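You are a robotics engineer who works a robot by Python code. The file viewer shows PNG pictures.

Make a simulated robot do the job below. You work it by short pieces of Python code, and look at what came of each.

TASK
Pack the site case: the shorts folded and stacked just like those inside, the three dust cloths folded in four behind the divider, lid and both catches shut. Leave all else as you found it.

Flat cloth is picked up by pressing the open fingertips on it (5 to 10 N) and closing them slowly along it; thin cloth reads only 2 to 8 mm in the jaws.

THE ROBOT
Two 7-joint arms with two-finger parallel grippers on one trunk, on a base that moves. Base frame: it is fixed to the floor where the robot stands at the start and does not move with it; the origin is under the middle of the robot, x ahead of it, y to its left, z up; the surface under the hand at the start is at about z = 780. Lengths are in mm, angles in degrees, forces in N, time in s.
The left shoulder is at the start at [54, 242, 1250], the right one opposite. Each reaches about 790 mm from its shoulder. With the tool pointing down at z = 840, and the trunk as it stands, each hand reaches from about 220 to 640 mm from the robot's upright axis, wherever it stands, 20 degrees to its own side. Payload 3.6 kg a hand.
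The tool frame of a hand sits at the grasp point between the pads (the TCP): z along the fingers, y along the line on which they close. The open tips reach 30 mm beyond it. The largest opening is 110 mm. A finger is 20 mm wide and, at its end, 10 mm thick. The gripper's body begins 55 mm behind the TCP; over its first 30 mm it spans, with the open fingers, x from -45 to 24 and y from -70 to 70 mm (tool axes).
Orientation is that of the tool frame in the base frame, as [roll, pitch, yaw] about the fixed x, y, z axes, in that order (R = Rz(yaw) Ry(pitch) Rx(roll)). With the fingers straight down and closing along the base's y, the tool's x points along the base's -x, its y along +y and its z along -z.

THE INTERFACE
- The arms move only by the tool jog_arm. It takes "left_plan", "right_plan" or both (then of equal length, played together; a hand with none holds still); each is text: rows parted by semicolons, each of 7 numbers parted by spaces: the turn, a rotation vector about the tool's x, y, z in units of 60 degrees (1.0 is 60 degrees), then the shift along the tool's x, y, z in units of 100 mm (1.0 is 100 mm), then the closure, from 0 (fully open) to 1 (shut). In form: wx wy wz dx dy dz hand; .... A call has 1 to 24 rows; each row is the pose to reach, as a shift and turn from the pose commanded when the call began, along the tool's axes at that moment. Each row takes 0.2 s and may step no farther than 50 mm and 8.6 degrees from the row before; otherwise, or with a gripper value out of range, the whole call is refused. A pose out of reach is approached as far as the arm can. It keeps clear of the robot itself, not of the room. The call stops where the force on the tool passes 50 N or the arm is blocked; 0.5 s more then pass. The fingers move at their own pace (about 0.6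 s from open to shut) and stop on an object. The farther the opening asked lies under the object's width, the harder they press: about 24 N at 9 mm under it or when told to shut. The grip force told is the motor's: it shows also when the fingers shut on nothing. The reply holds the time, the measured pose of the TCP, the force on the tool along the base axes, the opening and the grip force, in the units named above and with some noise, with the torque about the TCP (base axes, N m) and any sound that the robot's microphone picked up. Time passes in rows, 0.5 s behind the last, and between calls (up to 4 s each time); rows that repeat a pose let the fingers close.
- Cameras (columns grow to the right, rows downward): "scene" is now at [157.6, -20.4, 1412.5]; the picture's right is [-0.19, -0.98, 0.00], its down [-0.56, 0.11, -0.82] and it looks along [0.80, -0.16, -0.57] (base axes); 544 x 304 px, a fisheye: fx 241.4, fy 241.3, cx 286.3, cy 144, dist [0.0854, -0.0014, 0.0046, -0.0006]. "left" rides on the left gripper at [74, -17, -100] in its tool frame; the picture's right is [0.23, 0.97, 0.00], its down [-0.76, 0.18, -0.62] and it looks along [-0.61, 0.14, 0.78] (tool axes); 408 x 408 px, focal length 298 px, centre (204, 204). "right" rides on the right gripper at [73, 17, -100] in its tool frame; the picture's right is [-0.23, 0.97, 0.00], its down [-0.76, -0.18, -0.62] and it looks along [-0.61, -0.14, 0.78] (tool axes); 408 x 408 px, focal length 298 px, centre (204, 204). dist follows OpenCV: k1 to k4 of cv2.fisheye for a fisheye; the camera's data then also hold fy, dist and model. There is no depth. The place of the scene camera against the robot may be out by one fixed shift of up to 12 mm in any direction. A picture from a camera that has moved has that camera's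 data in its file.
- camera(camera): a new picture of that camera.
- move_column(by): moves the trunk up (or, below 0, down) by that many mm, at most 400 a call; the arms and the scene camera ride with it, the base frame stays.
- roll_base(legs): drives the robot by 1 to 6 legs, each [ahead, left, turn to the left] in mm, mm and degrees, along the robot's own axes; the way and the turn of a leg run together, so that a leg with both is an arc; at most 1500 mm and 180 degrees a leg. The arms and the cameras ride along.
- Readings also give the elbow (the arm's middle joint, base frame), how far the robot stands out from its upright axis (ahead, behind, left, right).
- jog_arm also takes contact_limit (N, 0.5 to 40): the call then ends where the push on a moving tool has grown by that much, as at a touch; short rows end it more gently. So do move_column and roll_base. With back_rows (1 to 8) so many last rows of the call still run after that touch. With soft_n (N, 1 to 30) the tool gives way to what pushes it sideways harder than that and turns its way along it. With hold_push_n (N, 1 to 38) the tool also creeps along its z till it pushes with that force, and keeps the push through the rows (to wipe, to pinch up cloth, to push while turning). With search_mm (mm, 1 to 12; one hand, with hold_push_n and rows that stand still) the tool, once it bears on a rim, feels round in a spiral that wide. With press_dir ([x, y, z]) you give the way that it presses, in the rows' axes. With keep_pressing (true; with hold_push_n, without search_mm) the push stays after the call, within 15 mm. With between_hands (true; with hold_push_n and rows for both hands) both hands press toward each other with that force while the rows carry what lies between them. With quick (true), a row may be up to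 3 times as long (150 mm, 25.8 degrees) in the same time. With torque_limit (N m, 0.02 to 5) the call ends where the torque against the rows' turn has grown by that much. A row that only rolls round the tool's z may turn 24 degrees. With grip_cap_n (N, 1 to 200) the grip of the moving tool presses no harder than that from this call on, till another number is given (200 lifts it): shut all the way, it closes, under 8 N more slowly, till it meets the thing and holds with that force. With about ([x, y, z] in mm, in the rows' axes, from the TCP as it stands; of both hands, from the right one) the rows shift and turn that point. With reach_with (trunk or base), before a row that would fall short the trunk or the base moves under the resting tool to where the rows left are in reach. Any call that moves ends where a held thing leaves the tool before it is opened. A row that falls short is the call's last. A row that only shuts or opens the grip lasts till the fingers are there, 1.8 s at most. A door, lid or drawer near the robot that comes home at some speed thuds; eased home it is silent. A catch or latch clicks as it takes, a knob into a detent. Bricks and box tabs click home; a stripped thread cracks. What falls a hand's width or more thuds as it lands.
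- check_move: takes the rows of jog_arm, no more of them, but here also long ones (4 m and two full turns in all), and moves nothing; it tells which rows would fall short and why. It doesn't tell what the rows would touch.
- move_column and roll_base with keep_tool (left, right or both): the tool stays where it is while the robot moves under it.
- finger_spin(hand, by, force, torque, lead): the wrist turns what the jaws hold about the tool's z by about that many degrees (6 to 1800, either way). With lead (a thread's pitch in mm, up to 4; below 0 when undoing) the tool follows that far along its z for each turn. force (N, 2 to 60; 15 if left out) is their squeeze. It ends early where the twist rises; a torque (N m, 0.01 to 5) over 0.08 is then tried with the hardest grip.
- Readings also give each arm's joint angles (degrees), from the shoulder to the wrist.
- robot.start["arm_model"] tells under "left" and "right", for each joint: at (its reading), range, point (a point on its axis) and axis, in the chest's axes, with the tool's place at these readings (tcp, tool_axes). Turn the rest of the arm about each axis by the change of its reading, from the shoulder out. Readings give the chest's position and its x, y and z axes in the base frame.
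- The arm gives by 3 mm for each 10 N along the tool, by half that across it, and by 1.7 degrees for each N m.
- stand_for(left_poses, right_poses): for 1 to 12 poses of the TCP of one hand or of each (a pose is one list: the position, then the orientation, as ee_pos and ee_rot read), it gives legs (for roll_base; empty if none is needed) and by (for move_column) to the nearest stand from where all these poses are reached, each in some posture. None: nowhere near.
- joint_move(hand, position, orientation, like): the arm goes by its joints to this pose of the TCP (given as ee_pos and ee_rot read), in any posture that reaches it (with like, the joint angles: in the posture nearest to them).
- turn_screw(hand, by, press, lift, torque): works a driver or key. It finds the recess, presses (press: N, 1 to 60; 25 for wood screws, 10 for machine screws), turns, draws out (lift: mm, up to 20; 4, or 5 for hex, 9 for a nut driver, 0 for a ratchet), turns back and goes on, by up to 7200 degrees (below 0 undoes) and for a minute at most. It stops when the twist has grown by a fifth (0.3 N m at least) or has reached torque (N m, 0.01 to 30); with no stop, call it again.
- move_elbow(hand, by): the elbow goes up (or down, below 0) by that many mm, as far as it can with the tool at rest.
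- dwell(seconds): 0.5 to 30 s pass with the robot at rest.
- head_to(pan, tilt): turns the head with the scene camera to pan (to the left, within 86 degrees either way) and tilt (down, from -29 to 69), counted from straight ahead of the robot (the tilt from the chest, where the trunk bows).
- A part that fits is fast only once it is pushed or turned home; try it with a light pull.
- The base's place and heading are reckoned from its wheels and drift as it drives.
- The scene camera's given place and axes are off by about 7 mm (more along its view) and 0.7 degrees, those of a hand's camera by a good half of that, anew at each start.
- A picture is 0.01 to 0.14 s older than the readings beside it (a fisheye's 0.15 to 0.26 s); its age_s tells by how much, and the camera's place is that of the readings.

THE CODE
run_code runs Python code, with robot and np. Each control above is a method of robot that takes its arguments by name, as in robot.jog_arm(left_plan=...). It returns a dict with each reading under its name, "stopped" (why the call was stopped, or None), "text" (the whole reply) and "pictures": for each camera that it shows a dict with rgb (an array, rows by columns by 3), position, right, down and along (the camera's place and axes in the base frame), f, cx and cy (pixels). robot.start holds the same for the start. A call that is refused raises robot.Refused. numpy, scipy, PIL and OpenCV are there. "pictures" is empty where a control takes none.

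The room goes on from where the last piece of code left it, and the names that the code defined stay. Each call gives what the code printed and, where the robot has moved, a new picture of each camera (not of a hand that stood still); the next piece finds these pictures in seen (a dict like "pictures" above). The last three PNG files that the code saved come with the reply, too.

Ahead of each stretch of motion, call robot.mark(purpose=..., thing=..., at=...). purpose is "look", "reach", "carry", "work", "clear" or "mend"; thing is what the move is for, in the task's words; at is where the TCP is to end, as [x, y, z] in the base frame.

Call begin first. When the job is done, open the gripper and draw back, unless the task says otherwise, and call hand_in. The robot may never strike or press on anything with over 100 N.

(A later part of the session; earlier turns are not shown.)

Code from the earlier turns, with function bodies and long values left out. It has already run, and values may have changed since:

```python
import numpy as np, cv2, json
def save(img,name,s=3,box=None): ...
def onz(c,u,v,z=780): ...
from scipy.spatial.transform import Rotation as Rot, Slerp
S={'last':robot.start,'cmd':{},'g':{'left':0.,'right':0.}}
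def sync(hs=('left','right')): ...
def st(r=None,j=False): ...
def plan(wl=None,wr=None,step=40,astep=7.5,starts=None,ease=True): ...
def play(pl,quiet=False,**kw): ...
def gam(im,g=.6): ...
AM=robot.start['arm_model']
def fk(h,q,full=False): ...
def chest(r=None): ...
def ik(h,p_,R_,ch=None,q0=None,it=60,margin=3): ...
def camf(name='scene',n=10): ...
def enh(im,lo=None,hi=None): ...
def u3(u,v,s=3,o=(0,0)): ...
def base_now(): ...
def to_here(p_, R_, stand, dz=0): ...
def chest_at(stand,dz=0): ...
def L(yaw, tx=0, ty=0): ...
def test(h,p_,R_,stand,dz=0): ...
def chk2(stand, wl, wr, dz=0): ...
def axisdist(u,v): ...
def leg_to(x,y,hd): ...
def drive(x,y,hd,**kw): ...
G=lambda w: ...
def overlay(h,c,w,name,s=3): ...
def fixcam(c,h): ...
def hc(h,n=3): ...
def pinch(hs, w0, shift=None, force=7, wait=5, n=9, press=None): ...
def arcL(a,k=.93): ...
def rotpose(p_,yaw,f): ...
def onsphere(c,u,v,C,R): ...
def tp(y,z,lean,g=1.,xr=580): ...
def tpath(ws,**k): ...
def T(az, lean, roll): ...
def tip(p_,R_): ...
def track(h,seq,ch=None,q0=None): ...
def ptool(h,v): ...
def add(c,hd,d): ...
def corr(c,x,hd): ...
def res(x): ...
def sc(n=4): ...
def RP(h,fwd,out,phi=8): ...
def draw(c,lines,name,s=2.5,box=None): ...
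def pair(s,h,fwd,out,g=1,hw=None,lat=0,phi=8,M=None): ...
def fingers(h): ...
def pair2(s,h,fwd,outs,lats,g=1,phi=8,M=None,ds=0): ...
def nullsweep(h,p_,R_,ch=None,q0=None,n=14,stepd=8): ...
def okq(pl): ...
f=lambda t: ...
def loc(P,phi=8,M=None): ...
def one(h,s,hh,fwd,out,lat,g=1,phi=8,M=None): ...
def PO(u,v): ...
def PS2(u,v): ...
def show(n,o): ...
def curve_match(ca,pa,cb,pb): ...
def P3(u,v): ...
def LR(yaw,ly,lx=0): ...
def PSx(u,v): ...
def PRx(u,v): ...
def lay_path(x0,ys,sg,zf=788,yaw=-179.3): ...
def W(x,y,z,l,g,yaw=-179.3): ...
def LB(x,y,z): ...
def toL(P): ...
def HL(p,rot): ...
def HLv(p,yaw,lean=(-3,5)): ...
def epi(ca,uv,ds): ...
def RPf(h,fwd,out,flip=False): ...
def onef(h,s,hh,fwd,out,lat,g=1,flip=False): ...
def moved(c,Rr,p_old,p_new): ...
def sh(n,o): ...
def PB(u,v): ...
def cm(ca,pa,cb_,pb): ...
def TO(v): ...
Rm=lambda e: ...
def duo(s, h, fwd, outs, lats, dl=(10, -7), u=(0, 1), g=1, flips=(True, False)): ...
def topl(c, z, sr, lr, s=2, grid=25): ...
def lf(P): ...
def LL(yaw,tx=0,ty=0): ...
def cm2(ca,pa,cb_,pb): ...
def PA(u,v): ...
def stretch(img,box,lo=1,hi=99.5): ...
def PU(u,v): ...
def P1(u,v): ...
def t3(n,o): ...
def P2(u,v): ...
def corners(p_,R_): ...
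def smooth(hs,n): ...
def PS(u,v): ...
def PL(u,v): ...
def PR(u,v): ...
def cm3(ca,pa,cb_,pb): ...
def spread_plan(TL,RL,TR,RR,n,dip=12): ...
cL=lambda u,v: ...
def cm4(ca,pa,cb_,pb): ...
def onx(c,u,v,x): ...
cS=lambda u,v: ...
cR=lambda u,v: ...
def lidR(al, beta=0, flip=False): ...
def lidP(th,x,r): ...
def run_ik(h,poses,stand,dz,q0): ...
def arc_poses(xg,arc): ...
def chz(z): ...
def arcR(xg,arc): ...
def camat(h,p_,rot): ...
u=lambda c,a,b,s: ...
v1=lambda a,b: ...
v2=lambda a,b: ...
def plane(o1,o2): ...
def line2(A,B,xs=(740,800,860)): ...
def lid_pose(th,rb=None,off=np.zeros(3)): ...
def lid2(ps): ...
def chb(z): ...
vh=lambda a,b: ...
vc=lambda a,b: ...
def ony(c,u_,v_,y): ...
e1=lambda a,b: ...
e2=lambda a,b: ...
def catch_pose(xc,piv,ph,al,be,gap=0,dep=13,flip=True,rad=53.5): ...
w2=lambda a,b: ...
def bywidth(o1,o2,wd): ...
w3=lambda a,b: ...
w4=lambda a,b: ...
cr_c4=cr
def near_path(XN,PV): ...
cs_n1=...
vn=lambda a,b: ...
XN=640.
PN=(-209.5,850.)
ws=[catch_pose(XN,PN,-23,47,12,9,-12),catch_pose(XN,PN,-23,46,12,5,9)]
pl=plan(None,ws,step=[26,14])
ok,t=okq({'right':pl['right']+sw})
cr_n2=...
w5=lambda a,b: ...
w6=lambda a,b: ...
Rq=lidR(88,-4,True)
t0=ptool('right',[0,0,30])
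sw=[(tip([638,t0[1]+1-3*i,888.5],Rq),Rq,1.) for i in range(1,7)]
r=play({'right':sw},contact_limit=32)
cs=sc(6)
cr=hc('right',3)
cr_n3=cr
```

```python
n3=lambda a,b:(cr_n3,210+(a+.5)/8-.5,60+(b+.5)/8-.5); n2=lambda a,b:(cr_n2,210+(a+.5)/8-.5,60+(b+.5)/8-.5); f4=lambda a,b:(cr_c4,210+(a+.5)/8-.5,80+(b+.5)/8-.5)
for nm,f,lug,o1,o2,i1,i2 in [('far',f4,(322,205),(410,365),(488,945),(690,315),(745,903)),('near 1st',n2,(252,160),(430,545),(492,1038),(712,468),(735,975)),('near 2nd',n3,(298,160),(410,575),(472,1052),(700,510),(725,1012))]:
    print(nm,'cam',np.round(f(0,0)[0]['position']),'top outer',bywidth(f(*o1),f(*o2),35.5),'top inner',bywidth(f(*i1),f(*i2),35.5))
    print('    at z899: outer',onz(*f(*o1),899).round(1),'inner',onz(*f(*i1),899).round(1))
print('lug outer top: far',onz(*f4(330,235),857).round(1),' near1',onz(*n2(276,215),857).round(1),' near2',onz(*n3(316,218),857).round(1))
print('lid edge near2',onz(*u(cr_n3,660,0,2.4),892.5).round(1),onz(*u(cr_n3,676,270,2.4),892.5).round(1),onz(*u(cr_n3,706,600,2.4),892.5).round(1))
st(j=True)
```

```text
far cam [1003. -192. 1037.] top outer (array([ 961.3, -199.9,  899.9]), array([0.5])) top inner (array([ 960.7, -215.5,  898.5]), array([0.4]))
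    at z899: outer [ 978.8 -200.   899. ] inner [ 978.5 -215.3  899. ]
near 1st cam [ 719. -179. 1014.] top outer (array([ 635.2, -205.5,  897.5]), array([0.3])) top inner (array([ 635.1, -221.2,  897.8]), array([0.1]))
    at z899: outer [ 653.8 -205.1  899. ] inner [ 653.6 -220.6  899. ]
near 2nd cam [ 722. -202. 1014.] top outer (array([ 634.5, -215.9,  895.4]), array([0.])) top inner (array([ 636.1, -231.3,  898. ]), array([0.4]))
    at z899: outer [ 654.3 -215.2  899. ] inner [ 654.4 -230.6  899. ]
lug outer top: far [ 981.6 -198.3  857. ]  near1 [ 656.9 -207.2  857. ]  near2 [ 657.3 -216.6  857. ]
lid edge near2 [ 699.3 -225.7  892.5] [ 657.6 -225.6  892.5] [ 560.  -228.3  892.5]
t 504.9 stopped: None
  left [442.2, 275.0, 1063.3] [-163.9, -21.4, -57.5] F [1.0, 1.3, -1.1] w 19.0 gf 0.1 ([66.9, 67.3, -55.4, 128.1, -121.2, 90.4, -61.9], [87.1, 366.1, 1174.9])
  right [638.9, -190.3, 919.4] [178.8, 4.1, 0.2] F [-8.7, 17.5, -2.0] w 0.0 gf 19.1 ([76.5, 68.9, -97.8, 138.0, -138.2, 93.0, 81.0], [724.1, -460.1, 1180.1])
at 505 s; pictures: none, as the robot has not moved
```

```python
PN=(-220.5,850.); XN=636.
Rv=lidR(90,0,True); p0,R0_=S['cmd']['right']
wr=[(tip([637,-172,893],R0_),R0_,1.),(tip([665,-200,952],Rv),Rv,1.),(tip([725,-305,948],Rv),Rv,1.),(tip([745,-350,899],Rv),Rv,1.)]
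RLc=lidR(66,8,True); pL,RL=S['cmd']['left']; slp=Slerp([0,1],Rot.from_matrix([RL,RLc]))
pre=catch_pose(XN,PN,66,66,8,22,8)
wl=[(pL+[12,-14,0],slp(.04).as_matrix(),G(17)),(np.array([520,160,1040.]),slp(.35).as_matrix(),G(8)),(np.array([595,-20,975.]),slp(.8).as_matrix(),1.),pre]
pl=plan(wl,wr,step=[16,36,38,32]); print(okq(pl),len(pl['left']))
qa=np.array(S['last']['left_joint angles']); qb=np.array(S['last']['right_joint angles'])
for i,(a,b) in enumerate(zip(pl['left'],pl['right'])):
    qa,ea_,_,pa=ik('left',a[0],a[1],None,qa); qb,eb_,_,pb=ik('right',b[0],b[1],None,qb)
    A=np.vstack([np.linspace(pa[3],pa[5],6),np.linspace(pa[5],a[0],5),a[0]+a[1]@np.array([84,-17,-100])]); B=np.vstack([np.linspace(pb[3],pb[5],6),np.linspace(pb[5],b[0],5),b[0]+b[1]@np.array([84,17,-100])])
    if i%2==1 or i==len(pl['left'])-1: print(round(ea_),round(eb_),qa.round().astype(int).tolist(),'elL',toL(pa[3]).round(),'elR',pb[3].round(),'gap',round(np.linalg.norm(A[:,None]-B[None],axis=2).min()),'tipR',(b[0]+30*b[1][:,2]).round())
```

```text
(True, 'every row is in reach') 17
0 0 [69, 63, -57, 128, -124, 93, -57] elL [ 209.  514. 1168.] elR [ 732. -435. 1177.] gap 434 tipR [ 637. -172.  893.]
0 0 [71, 51, -61, 126, -131, 101, -42] elL [ 260.  473. 1150.] elR [ 726. -456. 1196.] gap 393 tipR [ 649. -183.  928.]
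0 2 [71, 37, -65, 122, -138, 106, -25] elL [ 304.  412. 1129.] elR [ 709. -488. 1212.] gap 359 tipR [ 669. -205.  952.]
0 0 [69, 24, -68, 116, -143, 108, -12] elL [ 327.  349. 1106.] elR [ 678. -528. 1221.] gap 346 tipR [ 692. -243.  951.]
0 0 [66, 12, -70, 109, -148, 108, -1] elL [ 331.  286. 1080.] elR [ 644. -560. 1228.] gap 332 tipR [ 715. -286.  950.]
0 0 [61, 2, -72, 100, -152, 107, 8] elL [ 320.  231. 1059.] elR [ 623. -575. 1233.] gap 300 tipR [ 729. -314.  946.]
0 0 [57, -7, -73, 91, -155, 103, 13] elL [ 302.  182. 1044.] elR [ 614. -581. 1234.] gap 267 tipR [ 739. -334.  930.]
0 0 [53, -15, -75, 81, -158, 99, 16] elL [ 276.  139. 1032.] elR [ 613. -582. 1234.] gap 231 tipR [ 745. -348.  906.]
0 0 [51, -17, -75, 78, -158, 97, 17] elL [ 269.  129. 1030.] elR [ 613. -581. 1233.] gap 221 tipR [ 745. -350.  899.]
at 505 s; pictures: scene
```

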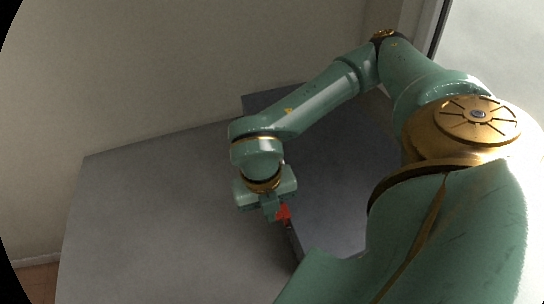

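```python
rg=np.array(AM['left']['range'],float)
for al in (45,52,60,66):
    for be in (-10,0,10,20,30):
        p_,R_,g=catch_pose(XN,PN,86,al,be,0,8); q=qa.copy(); q,e,ea,pts=ik('left',p_,R_,None,q,margin=0)
        m=np.minimum(q-rg[:,0],rg[:,1]-q); print(al,be,round(e),q.round().astype(int).tolist(),'margin',m.min().round(),'wrist',toL(pts[5]).round(),'el',toL(pts[3]).round())
```

```text
45 -10 2 [67, -23, -90, 51, -96, 79, 0] margin 0.0 wrist [ 390. -172. 1044.] el [ 298.   98. 1095.]
45 0 0 [45, -20, -65, 67, -141, 92, 3] margin 3.0 wrist [ 363. -150. 1046.] el [ 246.  114. 1018.]
45 10 0 [39, -16, -65, 79, -149, 85, 12] margin 7.0 wrist [ 332. -129. 1044.] el [228. 136. 991.]
45 20 0 [34, -12, -67, 87, -158, 77, 20] margin 6.0 wrist [ 300. -113. 1037.] el [207. 153. 971.]
45 30 0 [35, -8, -74, 93, -164, 65, 37] margin 0.0 wrist [ 267. -101. 1026.] el [210. 177. 965.]
52 -10 7 [68, -23, -90, 56, -104, 82, 7] margin 0.0 wrist [ 376. -179. 1062.] el [ 302.   98. 1101.]
52 0 0 [48, -22, -68, 67, -146, 95, 7] margin 1.0 wrist [ 352. -164. 1064.] el [ 254.  106. 1030.]
52 10 0 [43, -17, -69, 79, -154, 89, 16] margin 6.0 wrist [ 321. -144. 1062.] el [ 239.  128. 1004.]
52 20 0 [38, -14, -71, 88, -163, 82, 24] margin 1.0 wrist [ 290. -126. 1054.] el [222. 146. 983.]
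52 30 0 [49, -8, -87, 94, -164, 64, 54] margin 0.0 wrist [ 257. -113. 1042.] el [ 268.  174. 1009.]
60 -10 21 [65, -23, -84, 59, -122, 91, 13] margin 0.0 wrist [ 368. -182. 1076.] el [ 296.   98. 1091.]
60 0 0 [56, -23, -77, 67, -142, 93, 15] margin 0.0 wrist [ 337. -183. 1082.] el [ 274.   98. 1058.]
60 10 0 [47, -19, -73, 78, -159, 93, 20] margin 4.0 wrist [ 307. -162. 1079.] el [ 251.  116. 1021.]
60 20 0 [47, -15, -79, 87, -164, 84, 32] margin 0.0 wrist [ 276. -144. 1071.] el [ 254.  138. 1011.]
60 30 0 [61, -12, -96, 93, -164, 68, 63] margin 0.0 wrist [ 245. -130. 1057.] el [ 300.  154. 1054.]
66 -10 31 [67, -23, -86, 61, -126, 94, 18] margin 0.0 wrist [ 359. -185. 1084.] el [ 299.   98. 1096.]
66 0 6 [69, -23, -90, 68, -127, 84, 26] margin 0.0 wrist [ 324. -191. 1092.] el [ 303.   98. 1103.]
66 10 0 [51, -22, -76, 77, -162, 97, 22] margin 1.0 wrist [ 295. -177. 1090.] el [ 258.  105. 1035.]
66 20 0 [53, -17, -84, 86, -164, 87, 37] margin 0.0 wrist [ 265. -158. 1081.] el [ 272.  127. 1034.]
66 30 0 [66, -15, -100, 92, -164, 72, 65] margin 0.0 wrist [ 234. -143. 1067.] el [ 310.  137. 1079.]
at 505 s; pictures: none, as the robot has not moved
```

```python
for al in (10,18,26):
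    for be in (0,10,20):
        R_=lidR(al,be,True); p_=tip([636,-222,897],R_); q=qa.copy(); q,e,ea,pts=ik('left',p_,R_,None,q,margin=0)
        m=np.minimum(q-rg[:,0],rg[:,1]-q); print(al,be,round(e),q.round().astype(int).tolist(),'margin',m.min().round(),'wrist',toL(pts[5]).round(),'el',pts[3].round())
```

```text
10 0 0 [37, -21, -52, 48, -112, 88, -30] margin 2.0 wrist [ 396. -107.  935.] el [361.  61. 997.]
10 10 0 [28, -16, -51, 64, -115, 78, -19] margin 7.0 wrist [364. -86. 935.] el [318.  60. 965.]
10 20 0 [21, -13, -51, 75, -118, 66, -11] margin 10.0 wrist [329. -71. 933.] el [280.  52. 945.]
18 0 0 [38, -19, -55, 56, -119, 87, -20] margin 4.0 wrist [ 392. -113.  965.] el [360.  68. 995.]
18 10 0 [30, -15, -54, 70, -123, 77, -10] margin 8.0 wrist [360. -92. 964.] el [321.  67. 966.]
18 20 0 [23, -12, -54, 80, -129, 67, -2] margin 11.0 wrist [325. -77. 961.] el [285.  60. 946.]
26 0 0 [39, -19, -57, 61, -126, 87, -12] margin 4.0 wrist [ 385. -122.  993.] el [363.  71. 998.]
26 10 0 [32, -15, -57, 74, -132, 78, -2] margin 8.0 wrist [ 353. -101.  992.] el [327.  72. 970.]
26 20 0 [25, -11, -57, 84, -139, 68, 7] margin 12.0 wrist [318. -85. 988.] el [293.  67. 950.]
at 505 s; pictures: none, as the robot has not moved
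```

```python
RLc=lidR(20,10,True); slp=Slerp([0,1],Rot.from_matrix([RL,RLc]))
pre=(tip([629,-152,911],RLc),RLc,1.)
wl=[(pL+[12,-14,0],slp(.05).as_matrix(),G(17)),(np.array([520,160,1030.]),slp(.38).as_matrix(),G(8)),(np.array([595,-5,965.]),slp(.82).as_matrix(),1.),pre]
pl=plan(wl,wr,step=[16,36,38,32]); ok,t=okq(pl); print(ok,t,len(pl['left']))
if ok:
    robot.mark(purpose='reach',thing='near catch',at=[float(v) for v in pre[0]])
    play(pl); st(j=True)
    cs=sc(6); cl=hc('left',3); cr=hc('right',2); cl_n1=cl
    save(gam(cl['rgb']),'a.png',2.4); save(gam(cs['rgb']),'b.png',6,box=(190,100,350,270))
```

```text
True every row is in reach 17
t 509.3 stopped: None
  left [623.2, -124.1, 921.1] [109.8, -3.6, 9.3] F [2.1, 0.7, -1.3] w 0.0 gf 19.1 
  right [746.3, -350.3, 930.8] [179.6, -0.3, -0.1] F [-0.7, -0.5, 0.0] w 0.0 gf 19.1 
t 509.3 stopped: None
  left [623.2, -124.1, 921.1] [109.8, -3.6, 9.3] F [2.1, 0.7, -1.3] w 0.0 gf 19.1 ([37.0, -3.0, -57.3, 78.8, -113.7, 76.7, -6.0], [313.8, 137.8, 970.8])
  right [746.3, -350.3, 930.8] [179.6, -0.3, -0.1] F [-0.7, -0.5, 0.0] w 0.0 gf 19.1 ([82.9, 100.8, -101.8, 127.9, -127.9, 81.9, 44.0], [615.2, -584.1, 1230.9])
at 509 s; pictures: scene, right, left, a.png, b.png
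```

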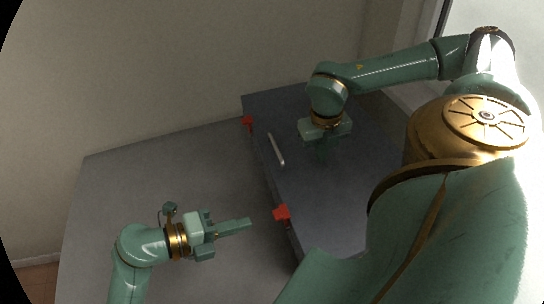

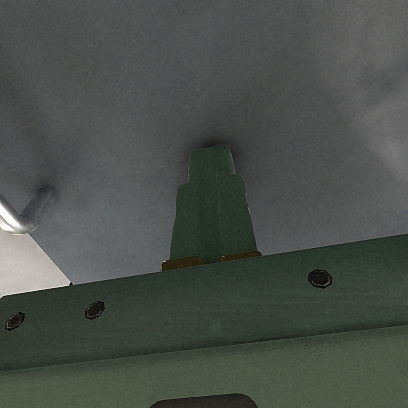

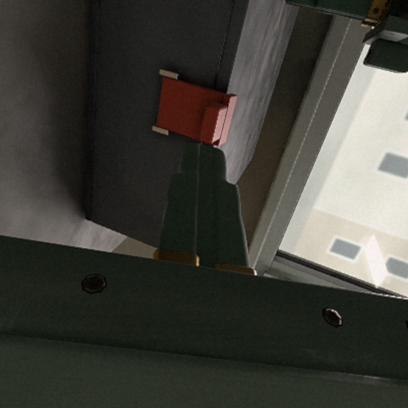

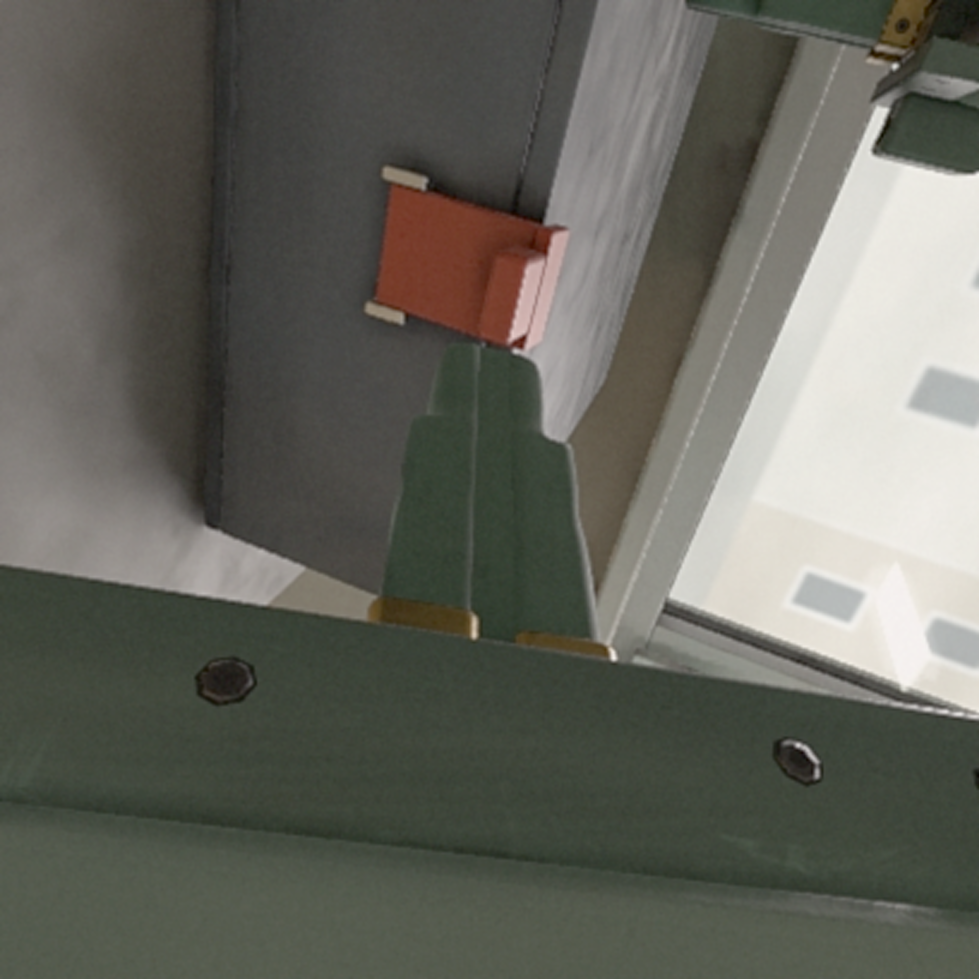

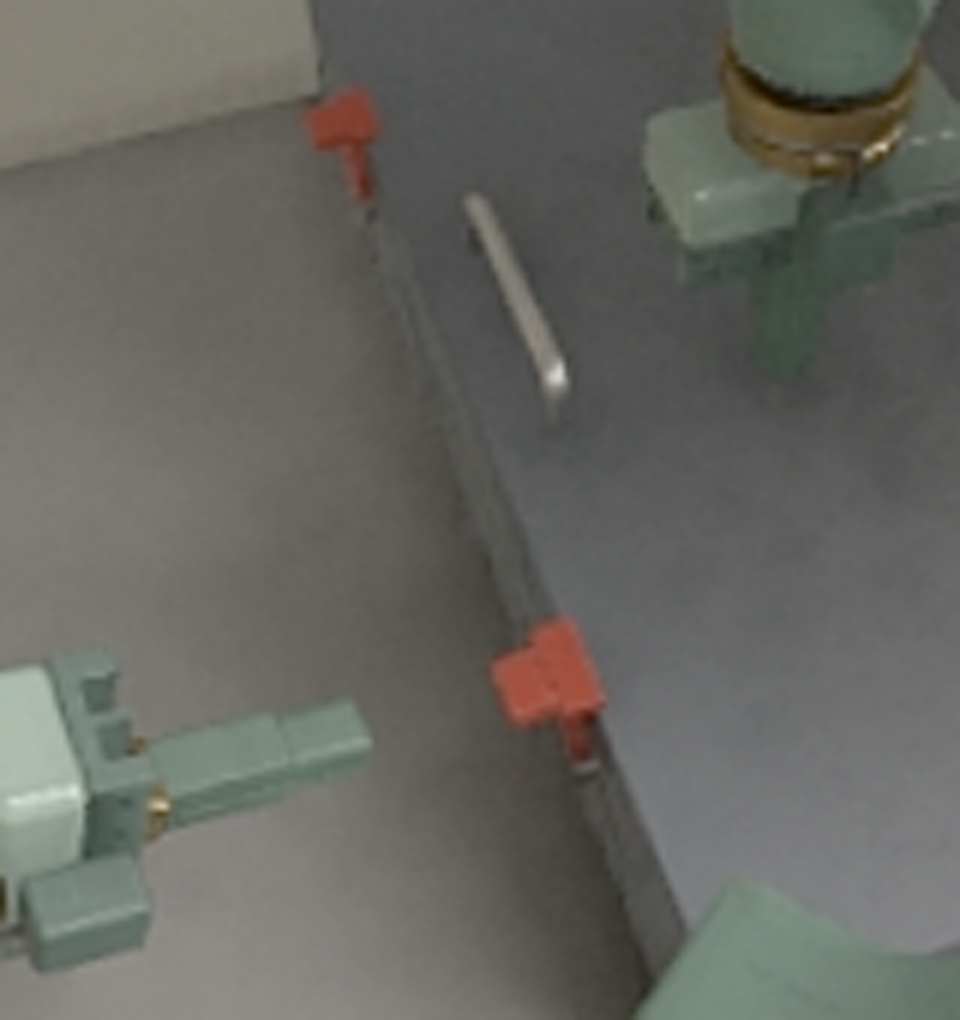

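```python
p0,R0_=S['cmd']['right']
robot.mark(purpose='work',thing='lid (steady the case)',at=[745.,-350.,922.])
play({'right':[(p0+[0,0,-4],R0_,1.)]*8},hold_push_n=30,keep_pressing=True)
cl=hc('left',4); save(gam(cl['rgb']),'a.png',10,box=(145,60,245,160))
wl_=lambda a,b:u(cl,a,b,2.4)
print('tab by plane',[ony(*wl_(*q),-200.5).round(1) for q in [(497,253),(527,256),(479,337),(508,345)]])
print('by width',bywidth(wl_(512,254),wl_(493,341),22),'lugs',bywidth(wl_(405,178),wl_(385,314),41.5))
```

```text
t 511.1 stopped: None
  left [621.6, -123.2, 921.7] [109.8, -3.7, 9.3] F [1.8, 0.8, -1.4] w 0.0 gf 18.5 
  right [746.4, -350.2, 925.7] [179.5, -0.5, 0.0] F [-0.4, -6.4, 29.8] w 0.0 gf 18.5 
tab by plane [array([ 646.4, -200.5,  895.1]), array([ 647.8, -200.5,  903.1]), array([ 623.7, -200.5,  895.3]), array([ 624. , -200.5,  903.7])]
by width (array([ 638.3, -188.4,  902.2]), array([0.2])) lugs (array([ 634.3, -227.7,  855.5]), array([0.1]))
at 511 s; pictures: scene, right, a.png
```

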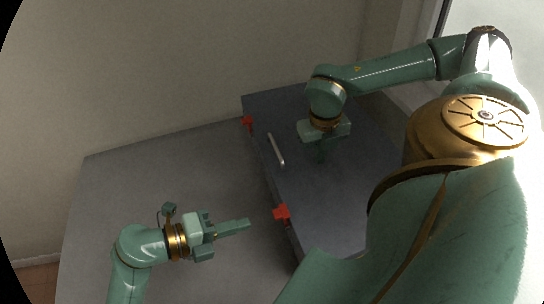

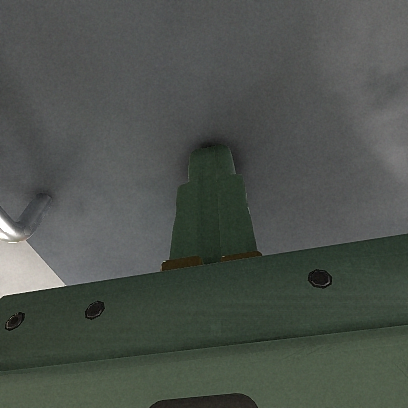

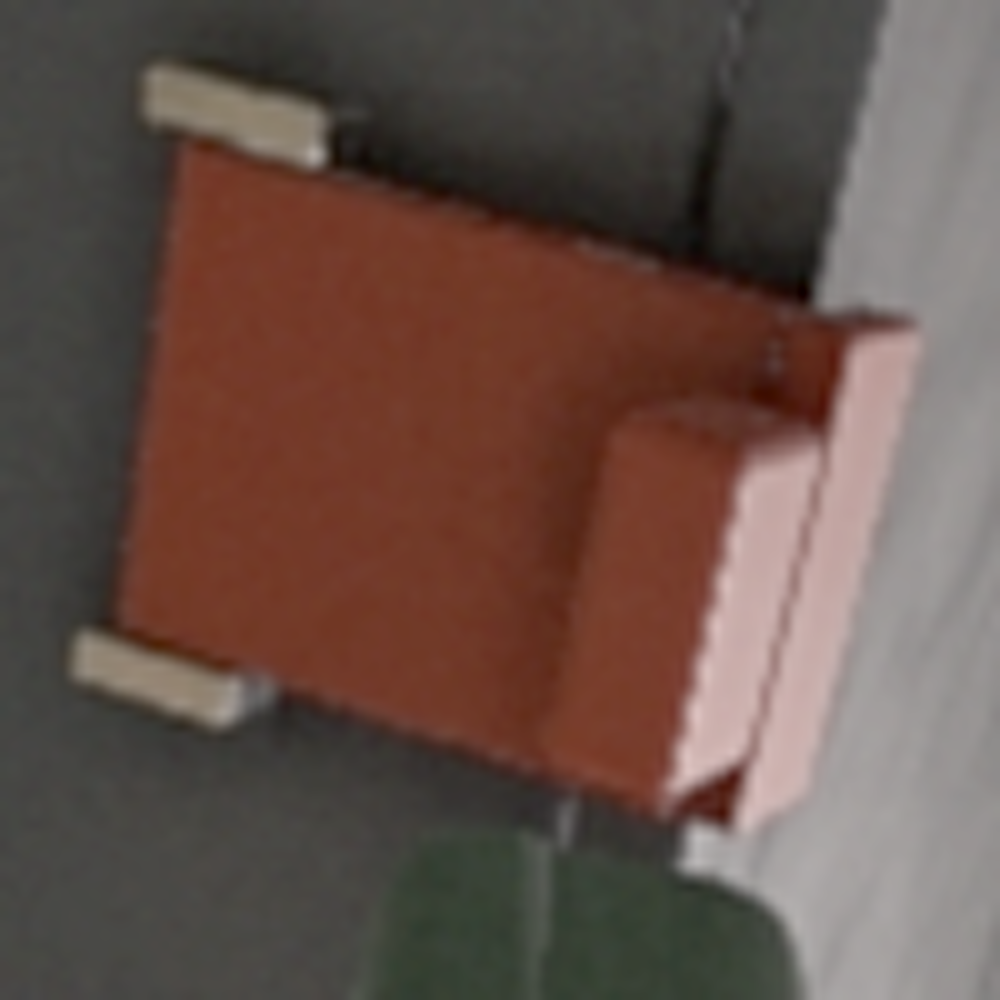

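```python
Rq=lidR(16,7,True); wa=(tip([635,-192,900.5],Rq),Rq,1.)
sw=[(tip([635,-192-4*i,900.5+.3*i],Rq),Rq,1.) for i in range(1,8)]
pl=plan([wa],None,step=18); ok,t=okq({'left':pl['left']+sw}); print(ok,t)
if ok:
    robot.mark(purpose='work',thing='near catch',at=[float(v) for v in sw[-1][0]])
    play(pl,quiet=True); print(S['last']['right_ft_force'],S['last']['left_ft_force'])
    r=play({'left':sw},contact_limit=38); print('tip',ptool('left',[0,0,30]).round(1),[l for l in r['text'].split('\n') if 'heard' in l])
    cs=sc(6); cl=hc('left',3)
    save(gam(cl['rgb']),'a.png',6,box=(120,70,290,230)); save(gam(cs['rgb']),'b.png',6,box=(190,100,350,270))
```

```text
True every row is in reach
[-0.4, -6.1, 29.2] [1.8, 0.8, -1.3]
!! left off by 12.2 0.3
t 514.8 stopped: None
  left [631.4, -179.2, 911.1] [106.1, -1.9, 6.9] F [-0.8, 23.8, 0.5] w 0.0 gf 18.4 
  right [746.3, -349.9, 925.7] [179.1, -0.5, 0.0] F [0.3, -11.3, 28.2] w 0.0 gf 18.5 
  > heard click
tip [ 635.1 -207.8  902.8] ['heard: click']
at 515 s; pictures: scene, left, a.png, b.png
```

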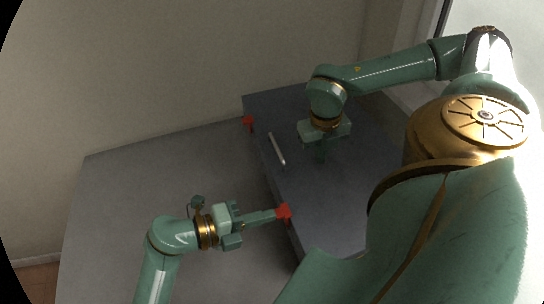

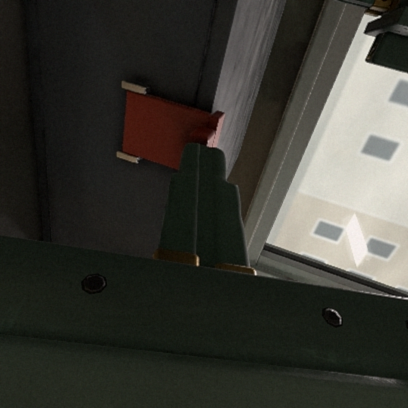

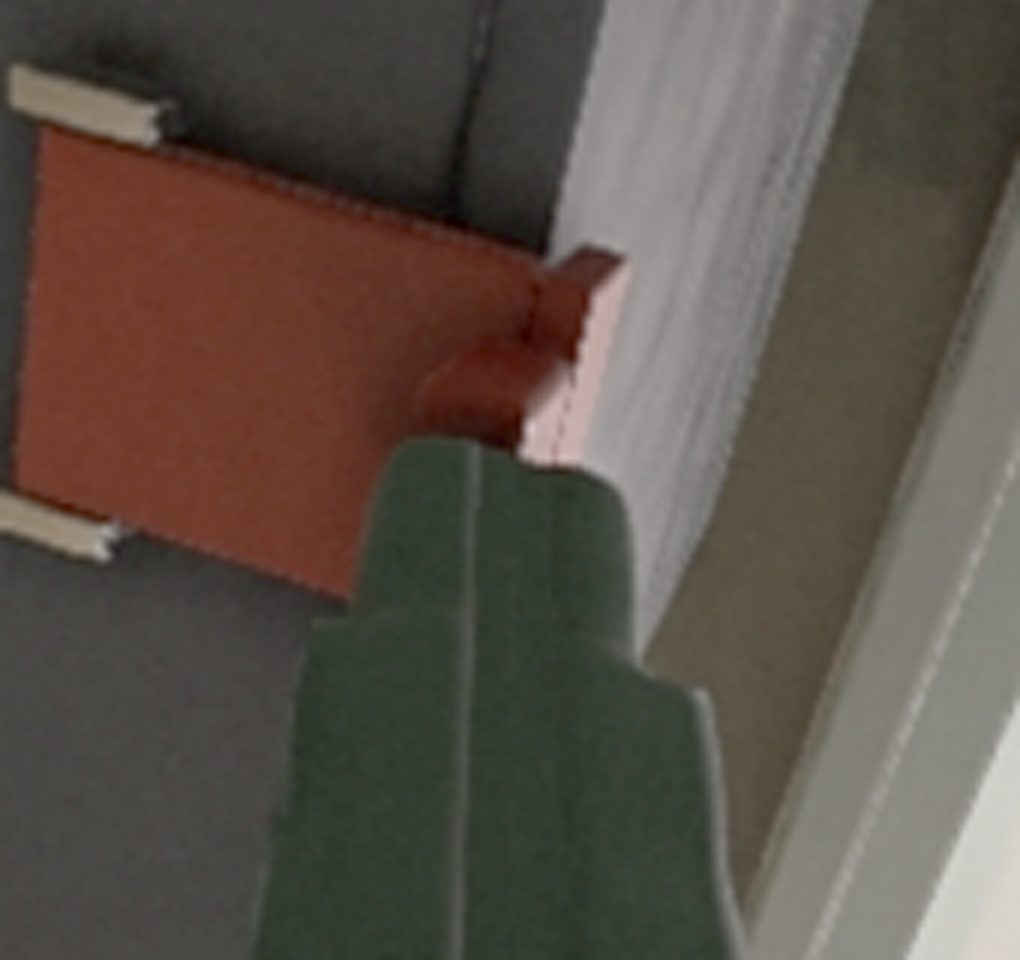

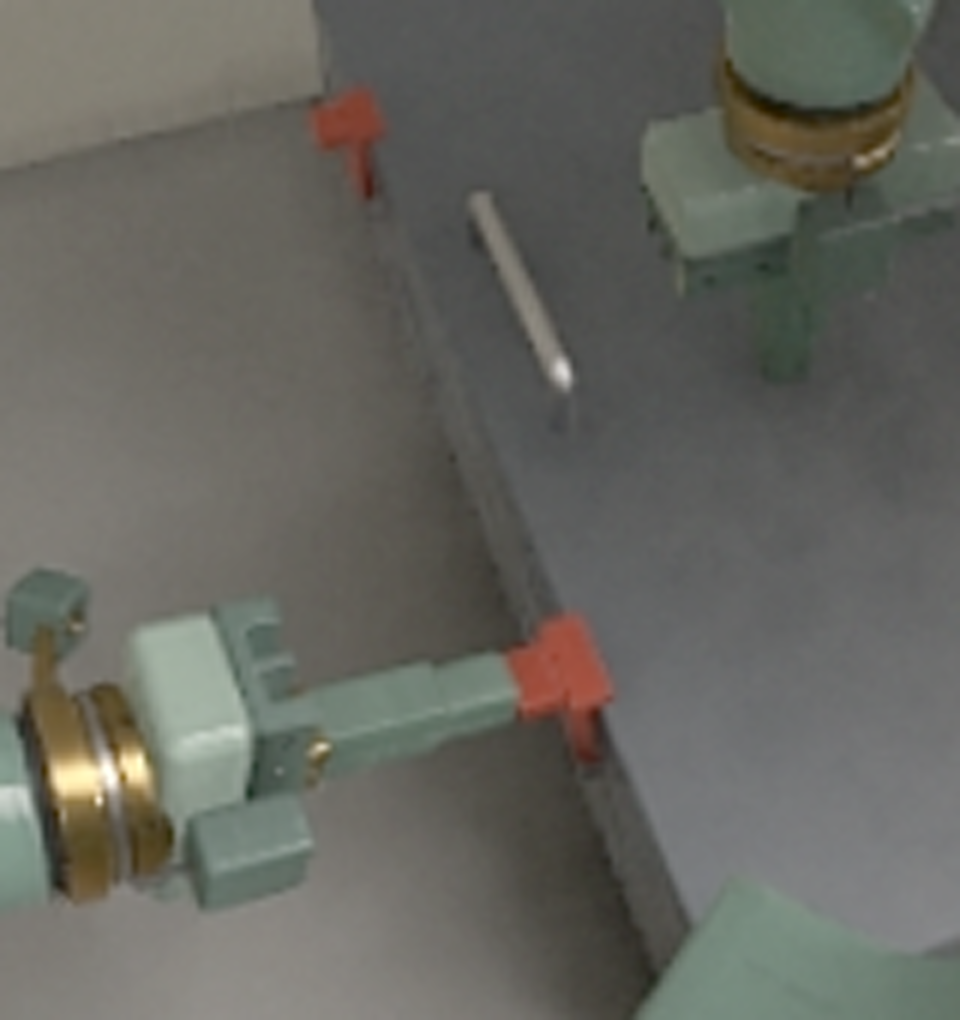

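```python
sync(); (pL,RL),(pR,RR)=S['cmd']['left'],S['cmd']['right']
Rb=lidR(34,8,True)
wl=[(pL+[-2,30,3],RL,1.),(pL+[-8,80,20],lidR(22,7,True),G(25)),(tip([612,-30,975],Rb),Rb,G(70))]
wr=[(pR+[0,0,3],RR,1.),(pR+[4,4,45],RR,G(25)),(tip([775,-320,1025],RR),RR,G(70))]
pl=plan(wl,wr,step=[16,28,36]); ok,t=okq(pl); print(ok,t,len(pl['left']))
if ok:
    robot.mark(purpose='clear',thing='site case',at=[float(v) for v in wl[-1][0]])
    r=play(pl); print([l for l in r['text'].split('\n') if 'heard' in l])
    cs=sc(8); cl=hc('left',4); cr=hc('right',3)
    save(gam(cl['rgb']),'a.png',2.4); save(gam(cs['rgb']),'b.png',7,box=(215,100,335,250)); save(gam(cr['rgb']),'c.png',2.4)
```

```text
True every row is in reach 8
!! left off by 11.0 0.5
!! right off by 10.1 0.7
t 517.5 stopped: None
  left [608.0, -16.3, 990.1] [123.3, -4.3, 6.4] F [1.4, 0.8, -0.8] w 69.8 gf 0.0 
  right [775.2, -321.0, 1045.0] [179.8, -0.5, 0.0] F [-0.6, -0.4, 0.1] w 70.0 gf 0.0 
[]
at 518 s; pictures: scene, right, left, a.png, b.png, c.png
```

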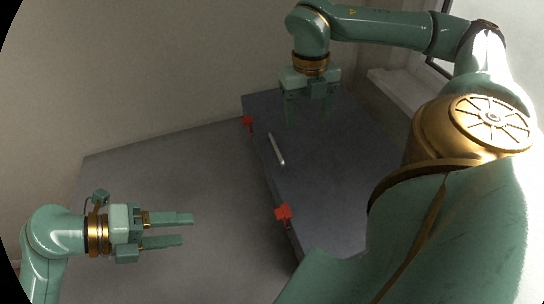

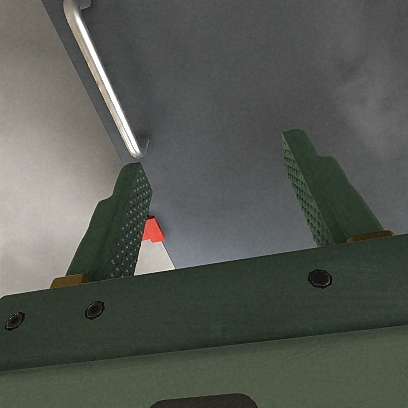

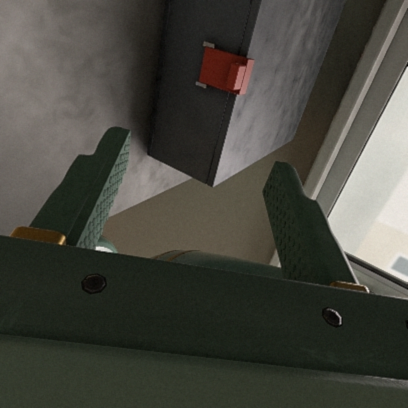

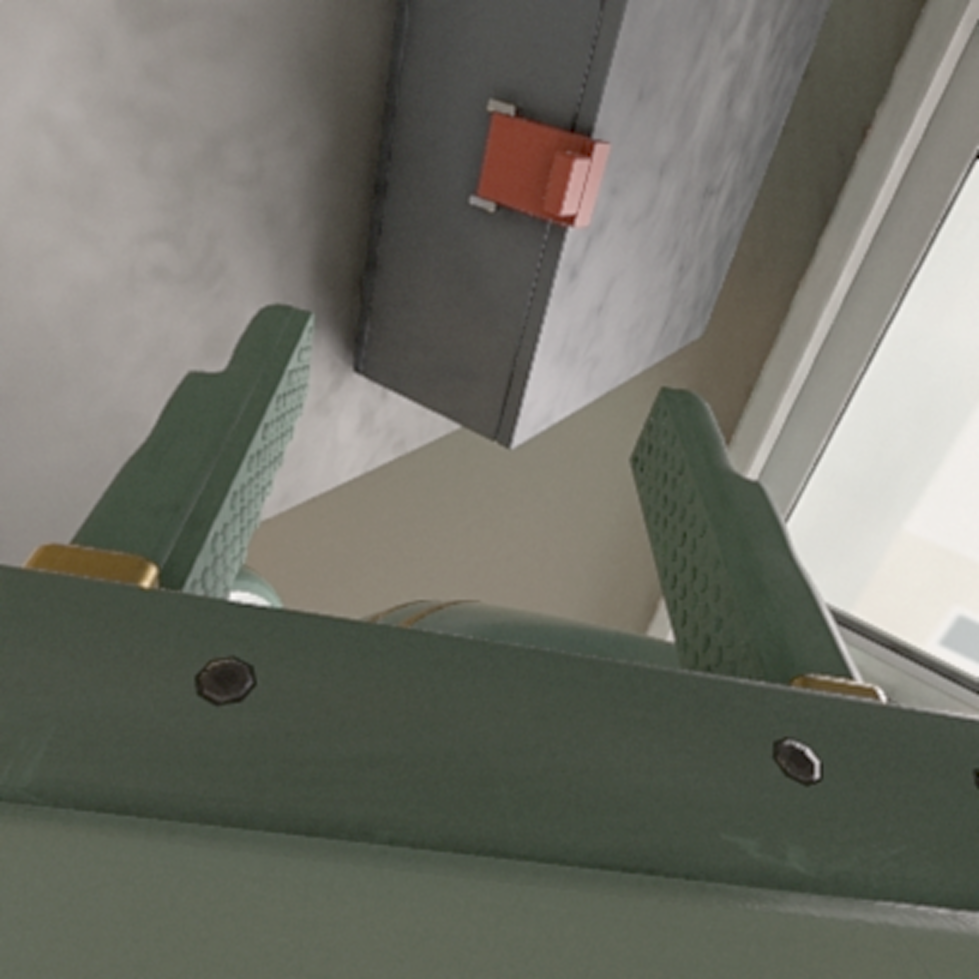

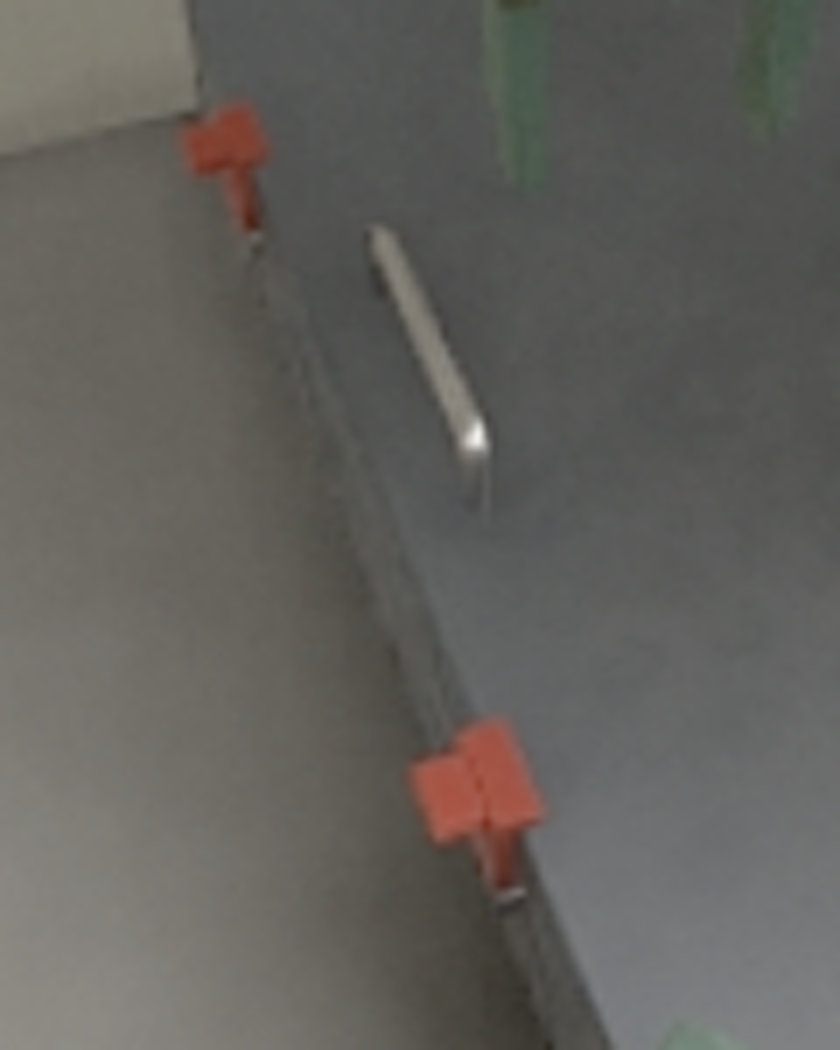

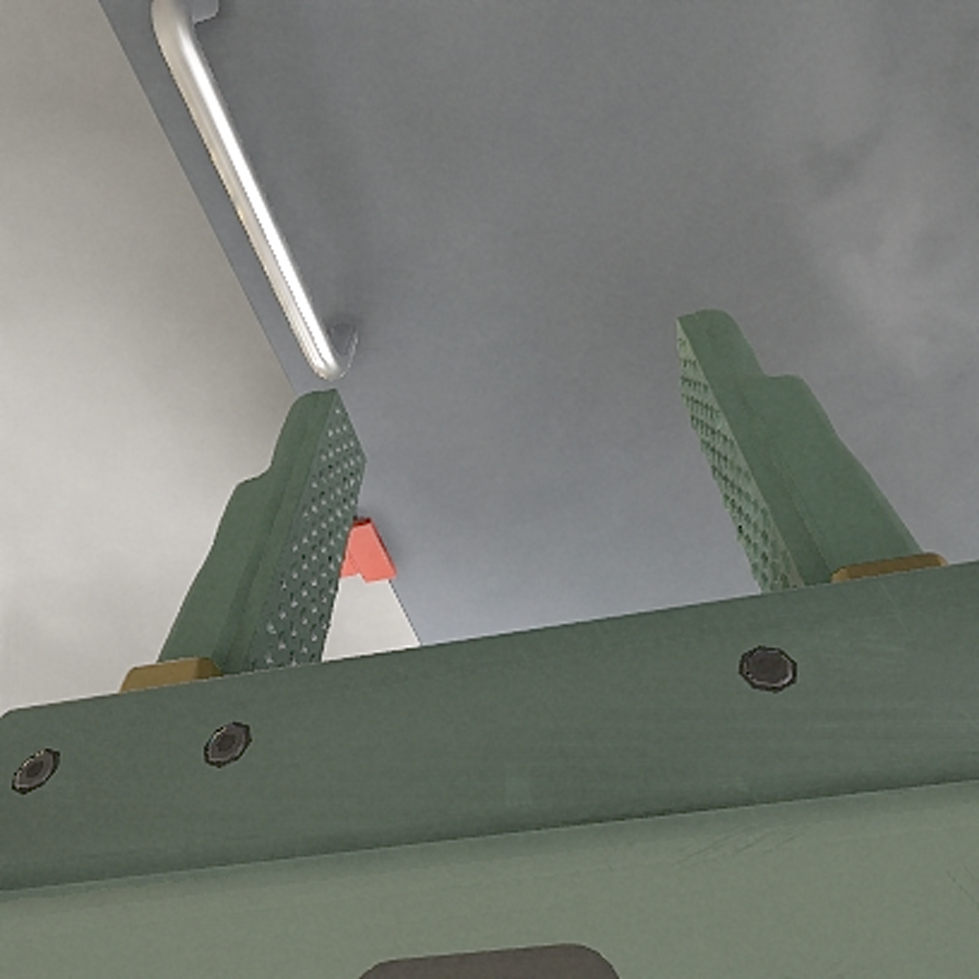

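```python
save(gam(cr['rgb']),'c.png',12,box=(130,205,190,275))
a=np.hstack([gam(c_['rgb'])[108:142,232:266] for c_ in (cs_n1,cs)]); save(a,'b.png',14)
w7=lambda a,b:u(cr,a,b,2.4)
print('near hook inner',onz(*w7(372,522),899).round(1),onz(*w7(396,577),899).round(1),'lid edge',onz(*w7(290,385),892.5).round(1),onz(*w7(420,644),892.5).round(1),onz(*w7(98,0),892.5).round(1))
```

```text
near hook inner [ 658.6 -233.4  899. ] [ 622.9 -233.1  899. ] lid edge [ 729.7 -222.6  892.5] [ 565.8 -227.2  892.5] [ 861.6 -219.3  892.5]
at 518 s; pictures: c.png, b.png
```

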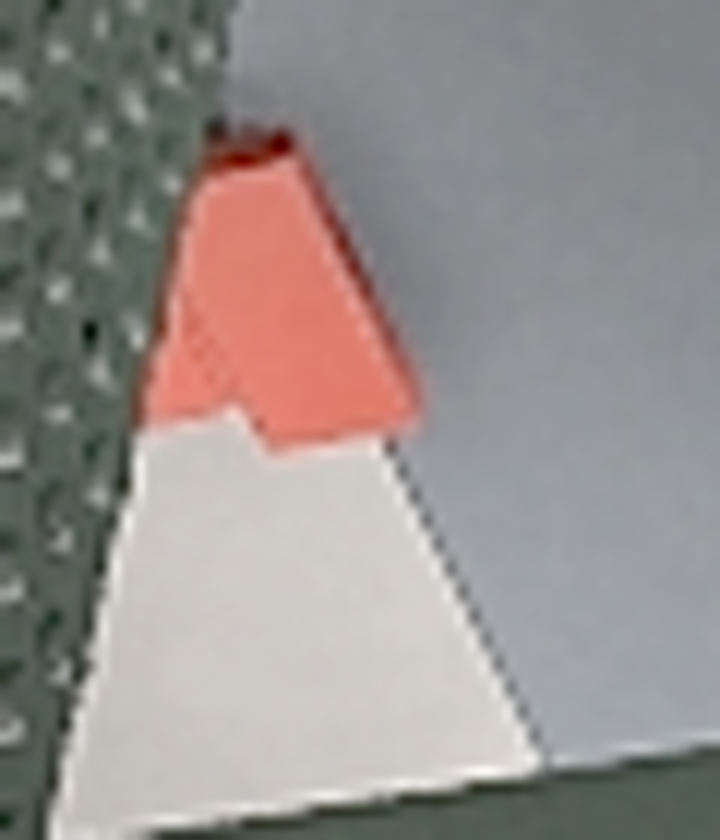

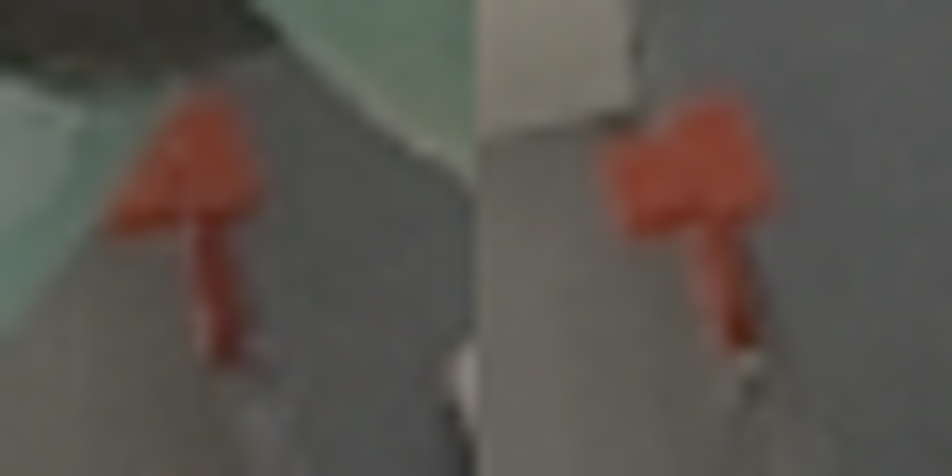

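Request:
hand_in()

```text
Handed in.
```

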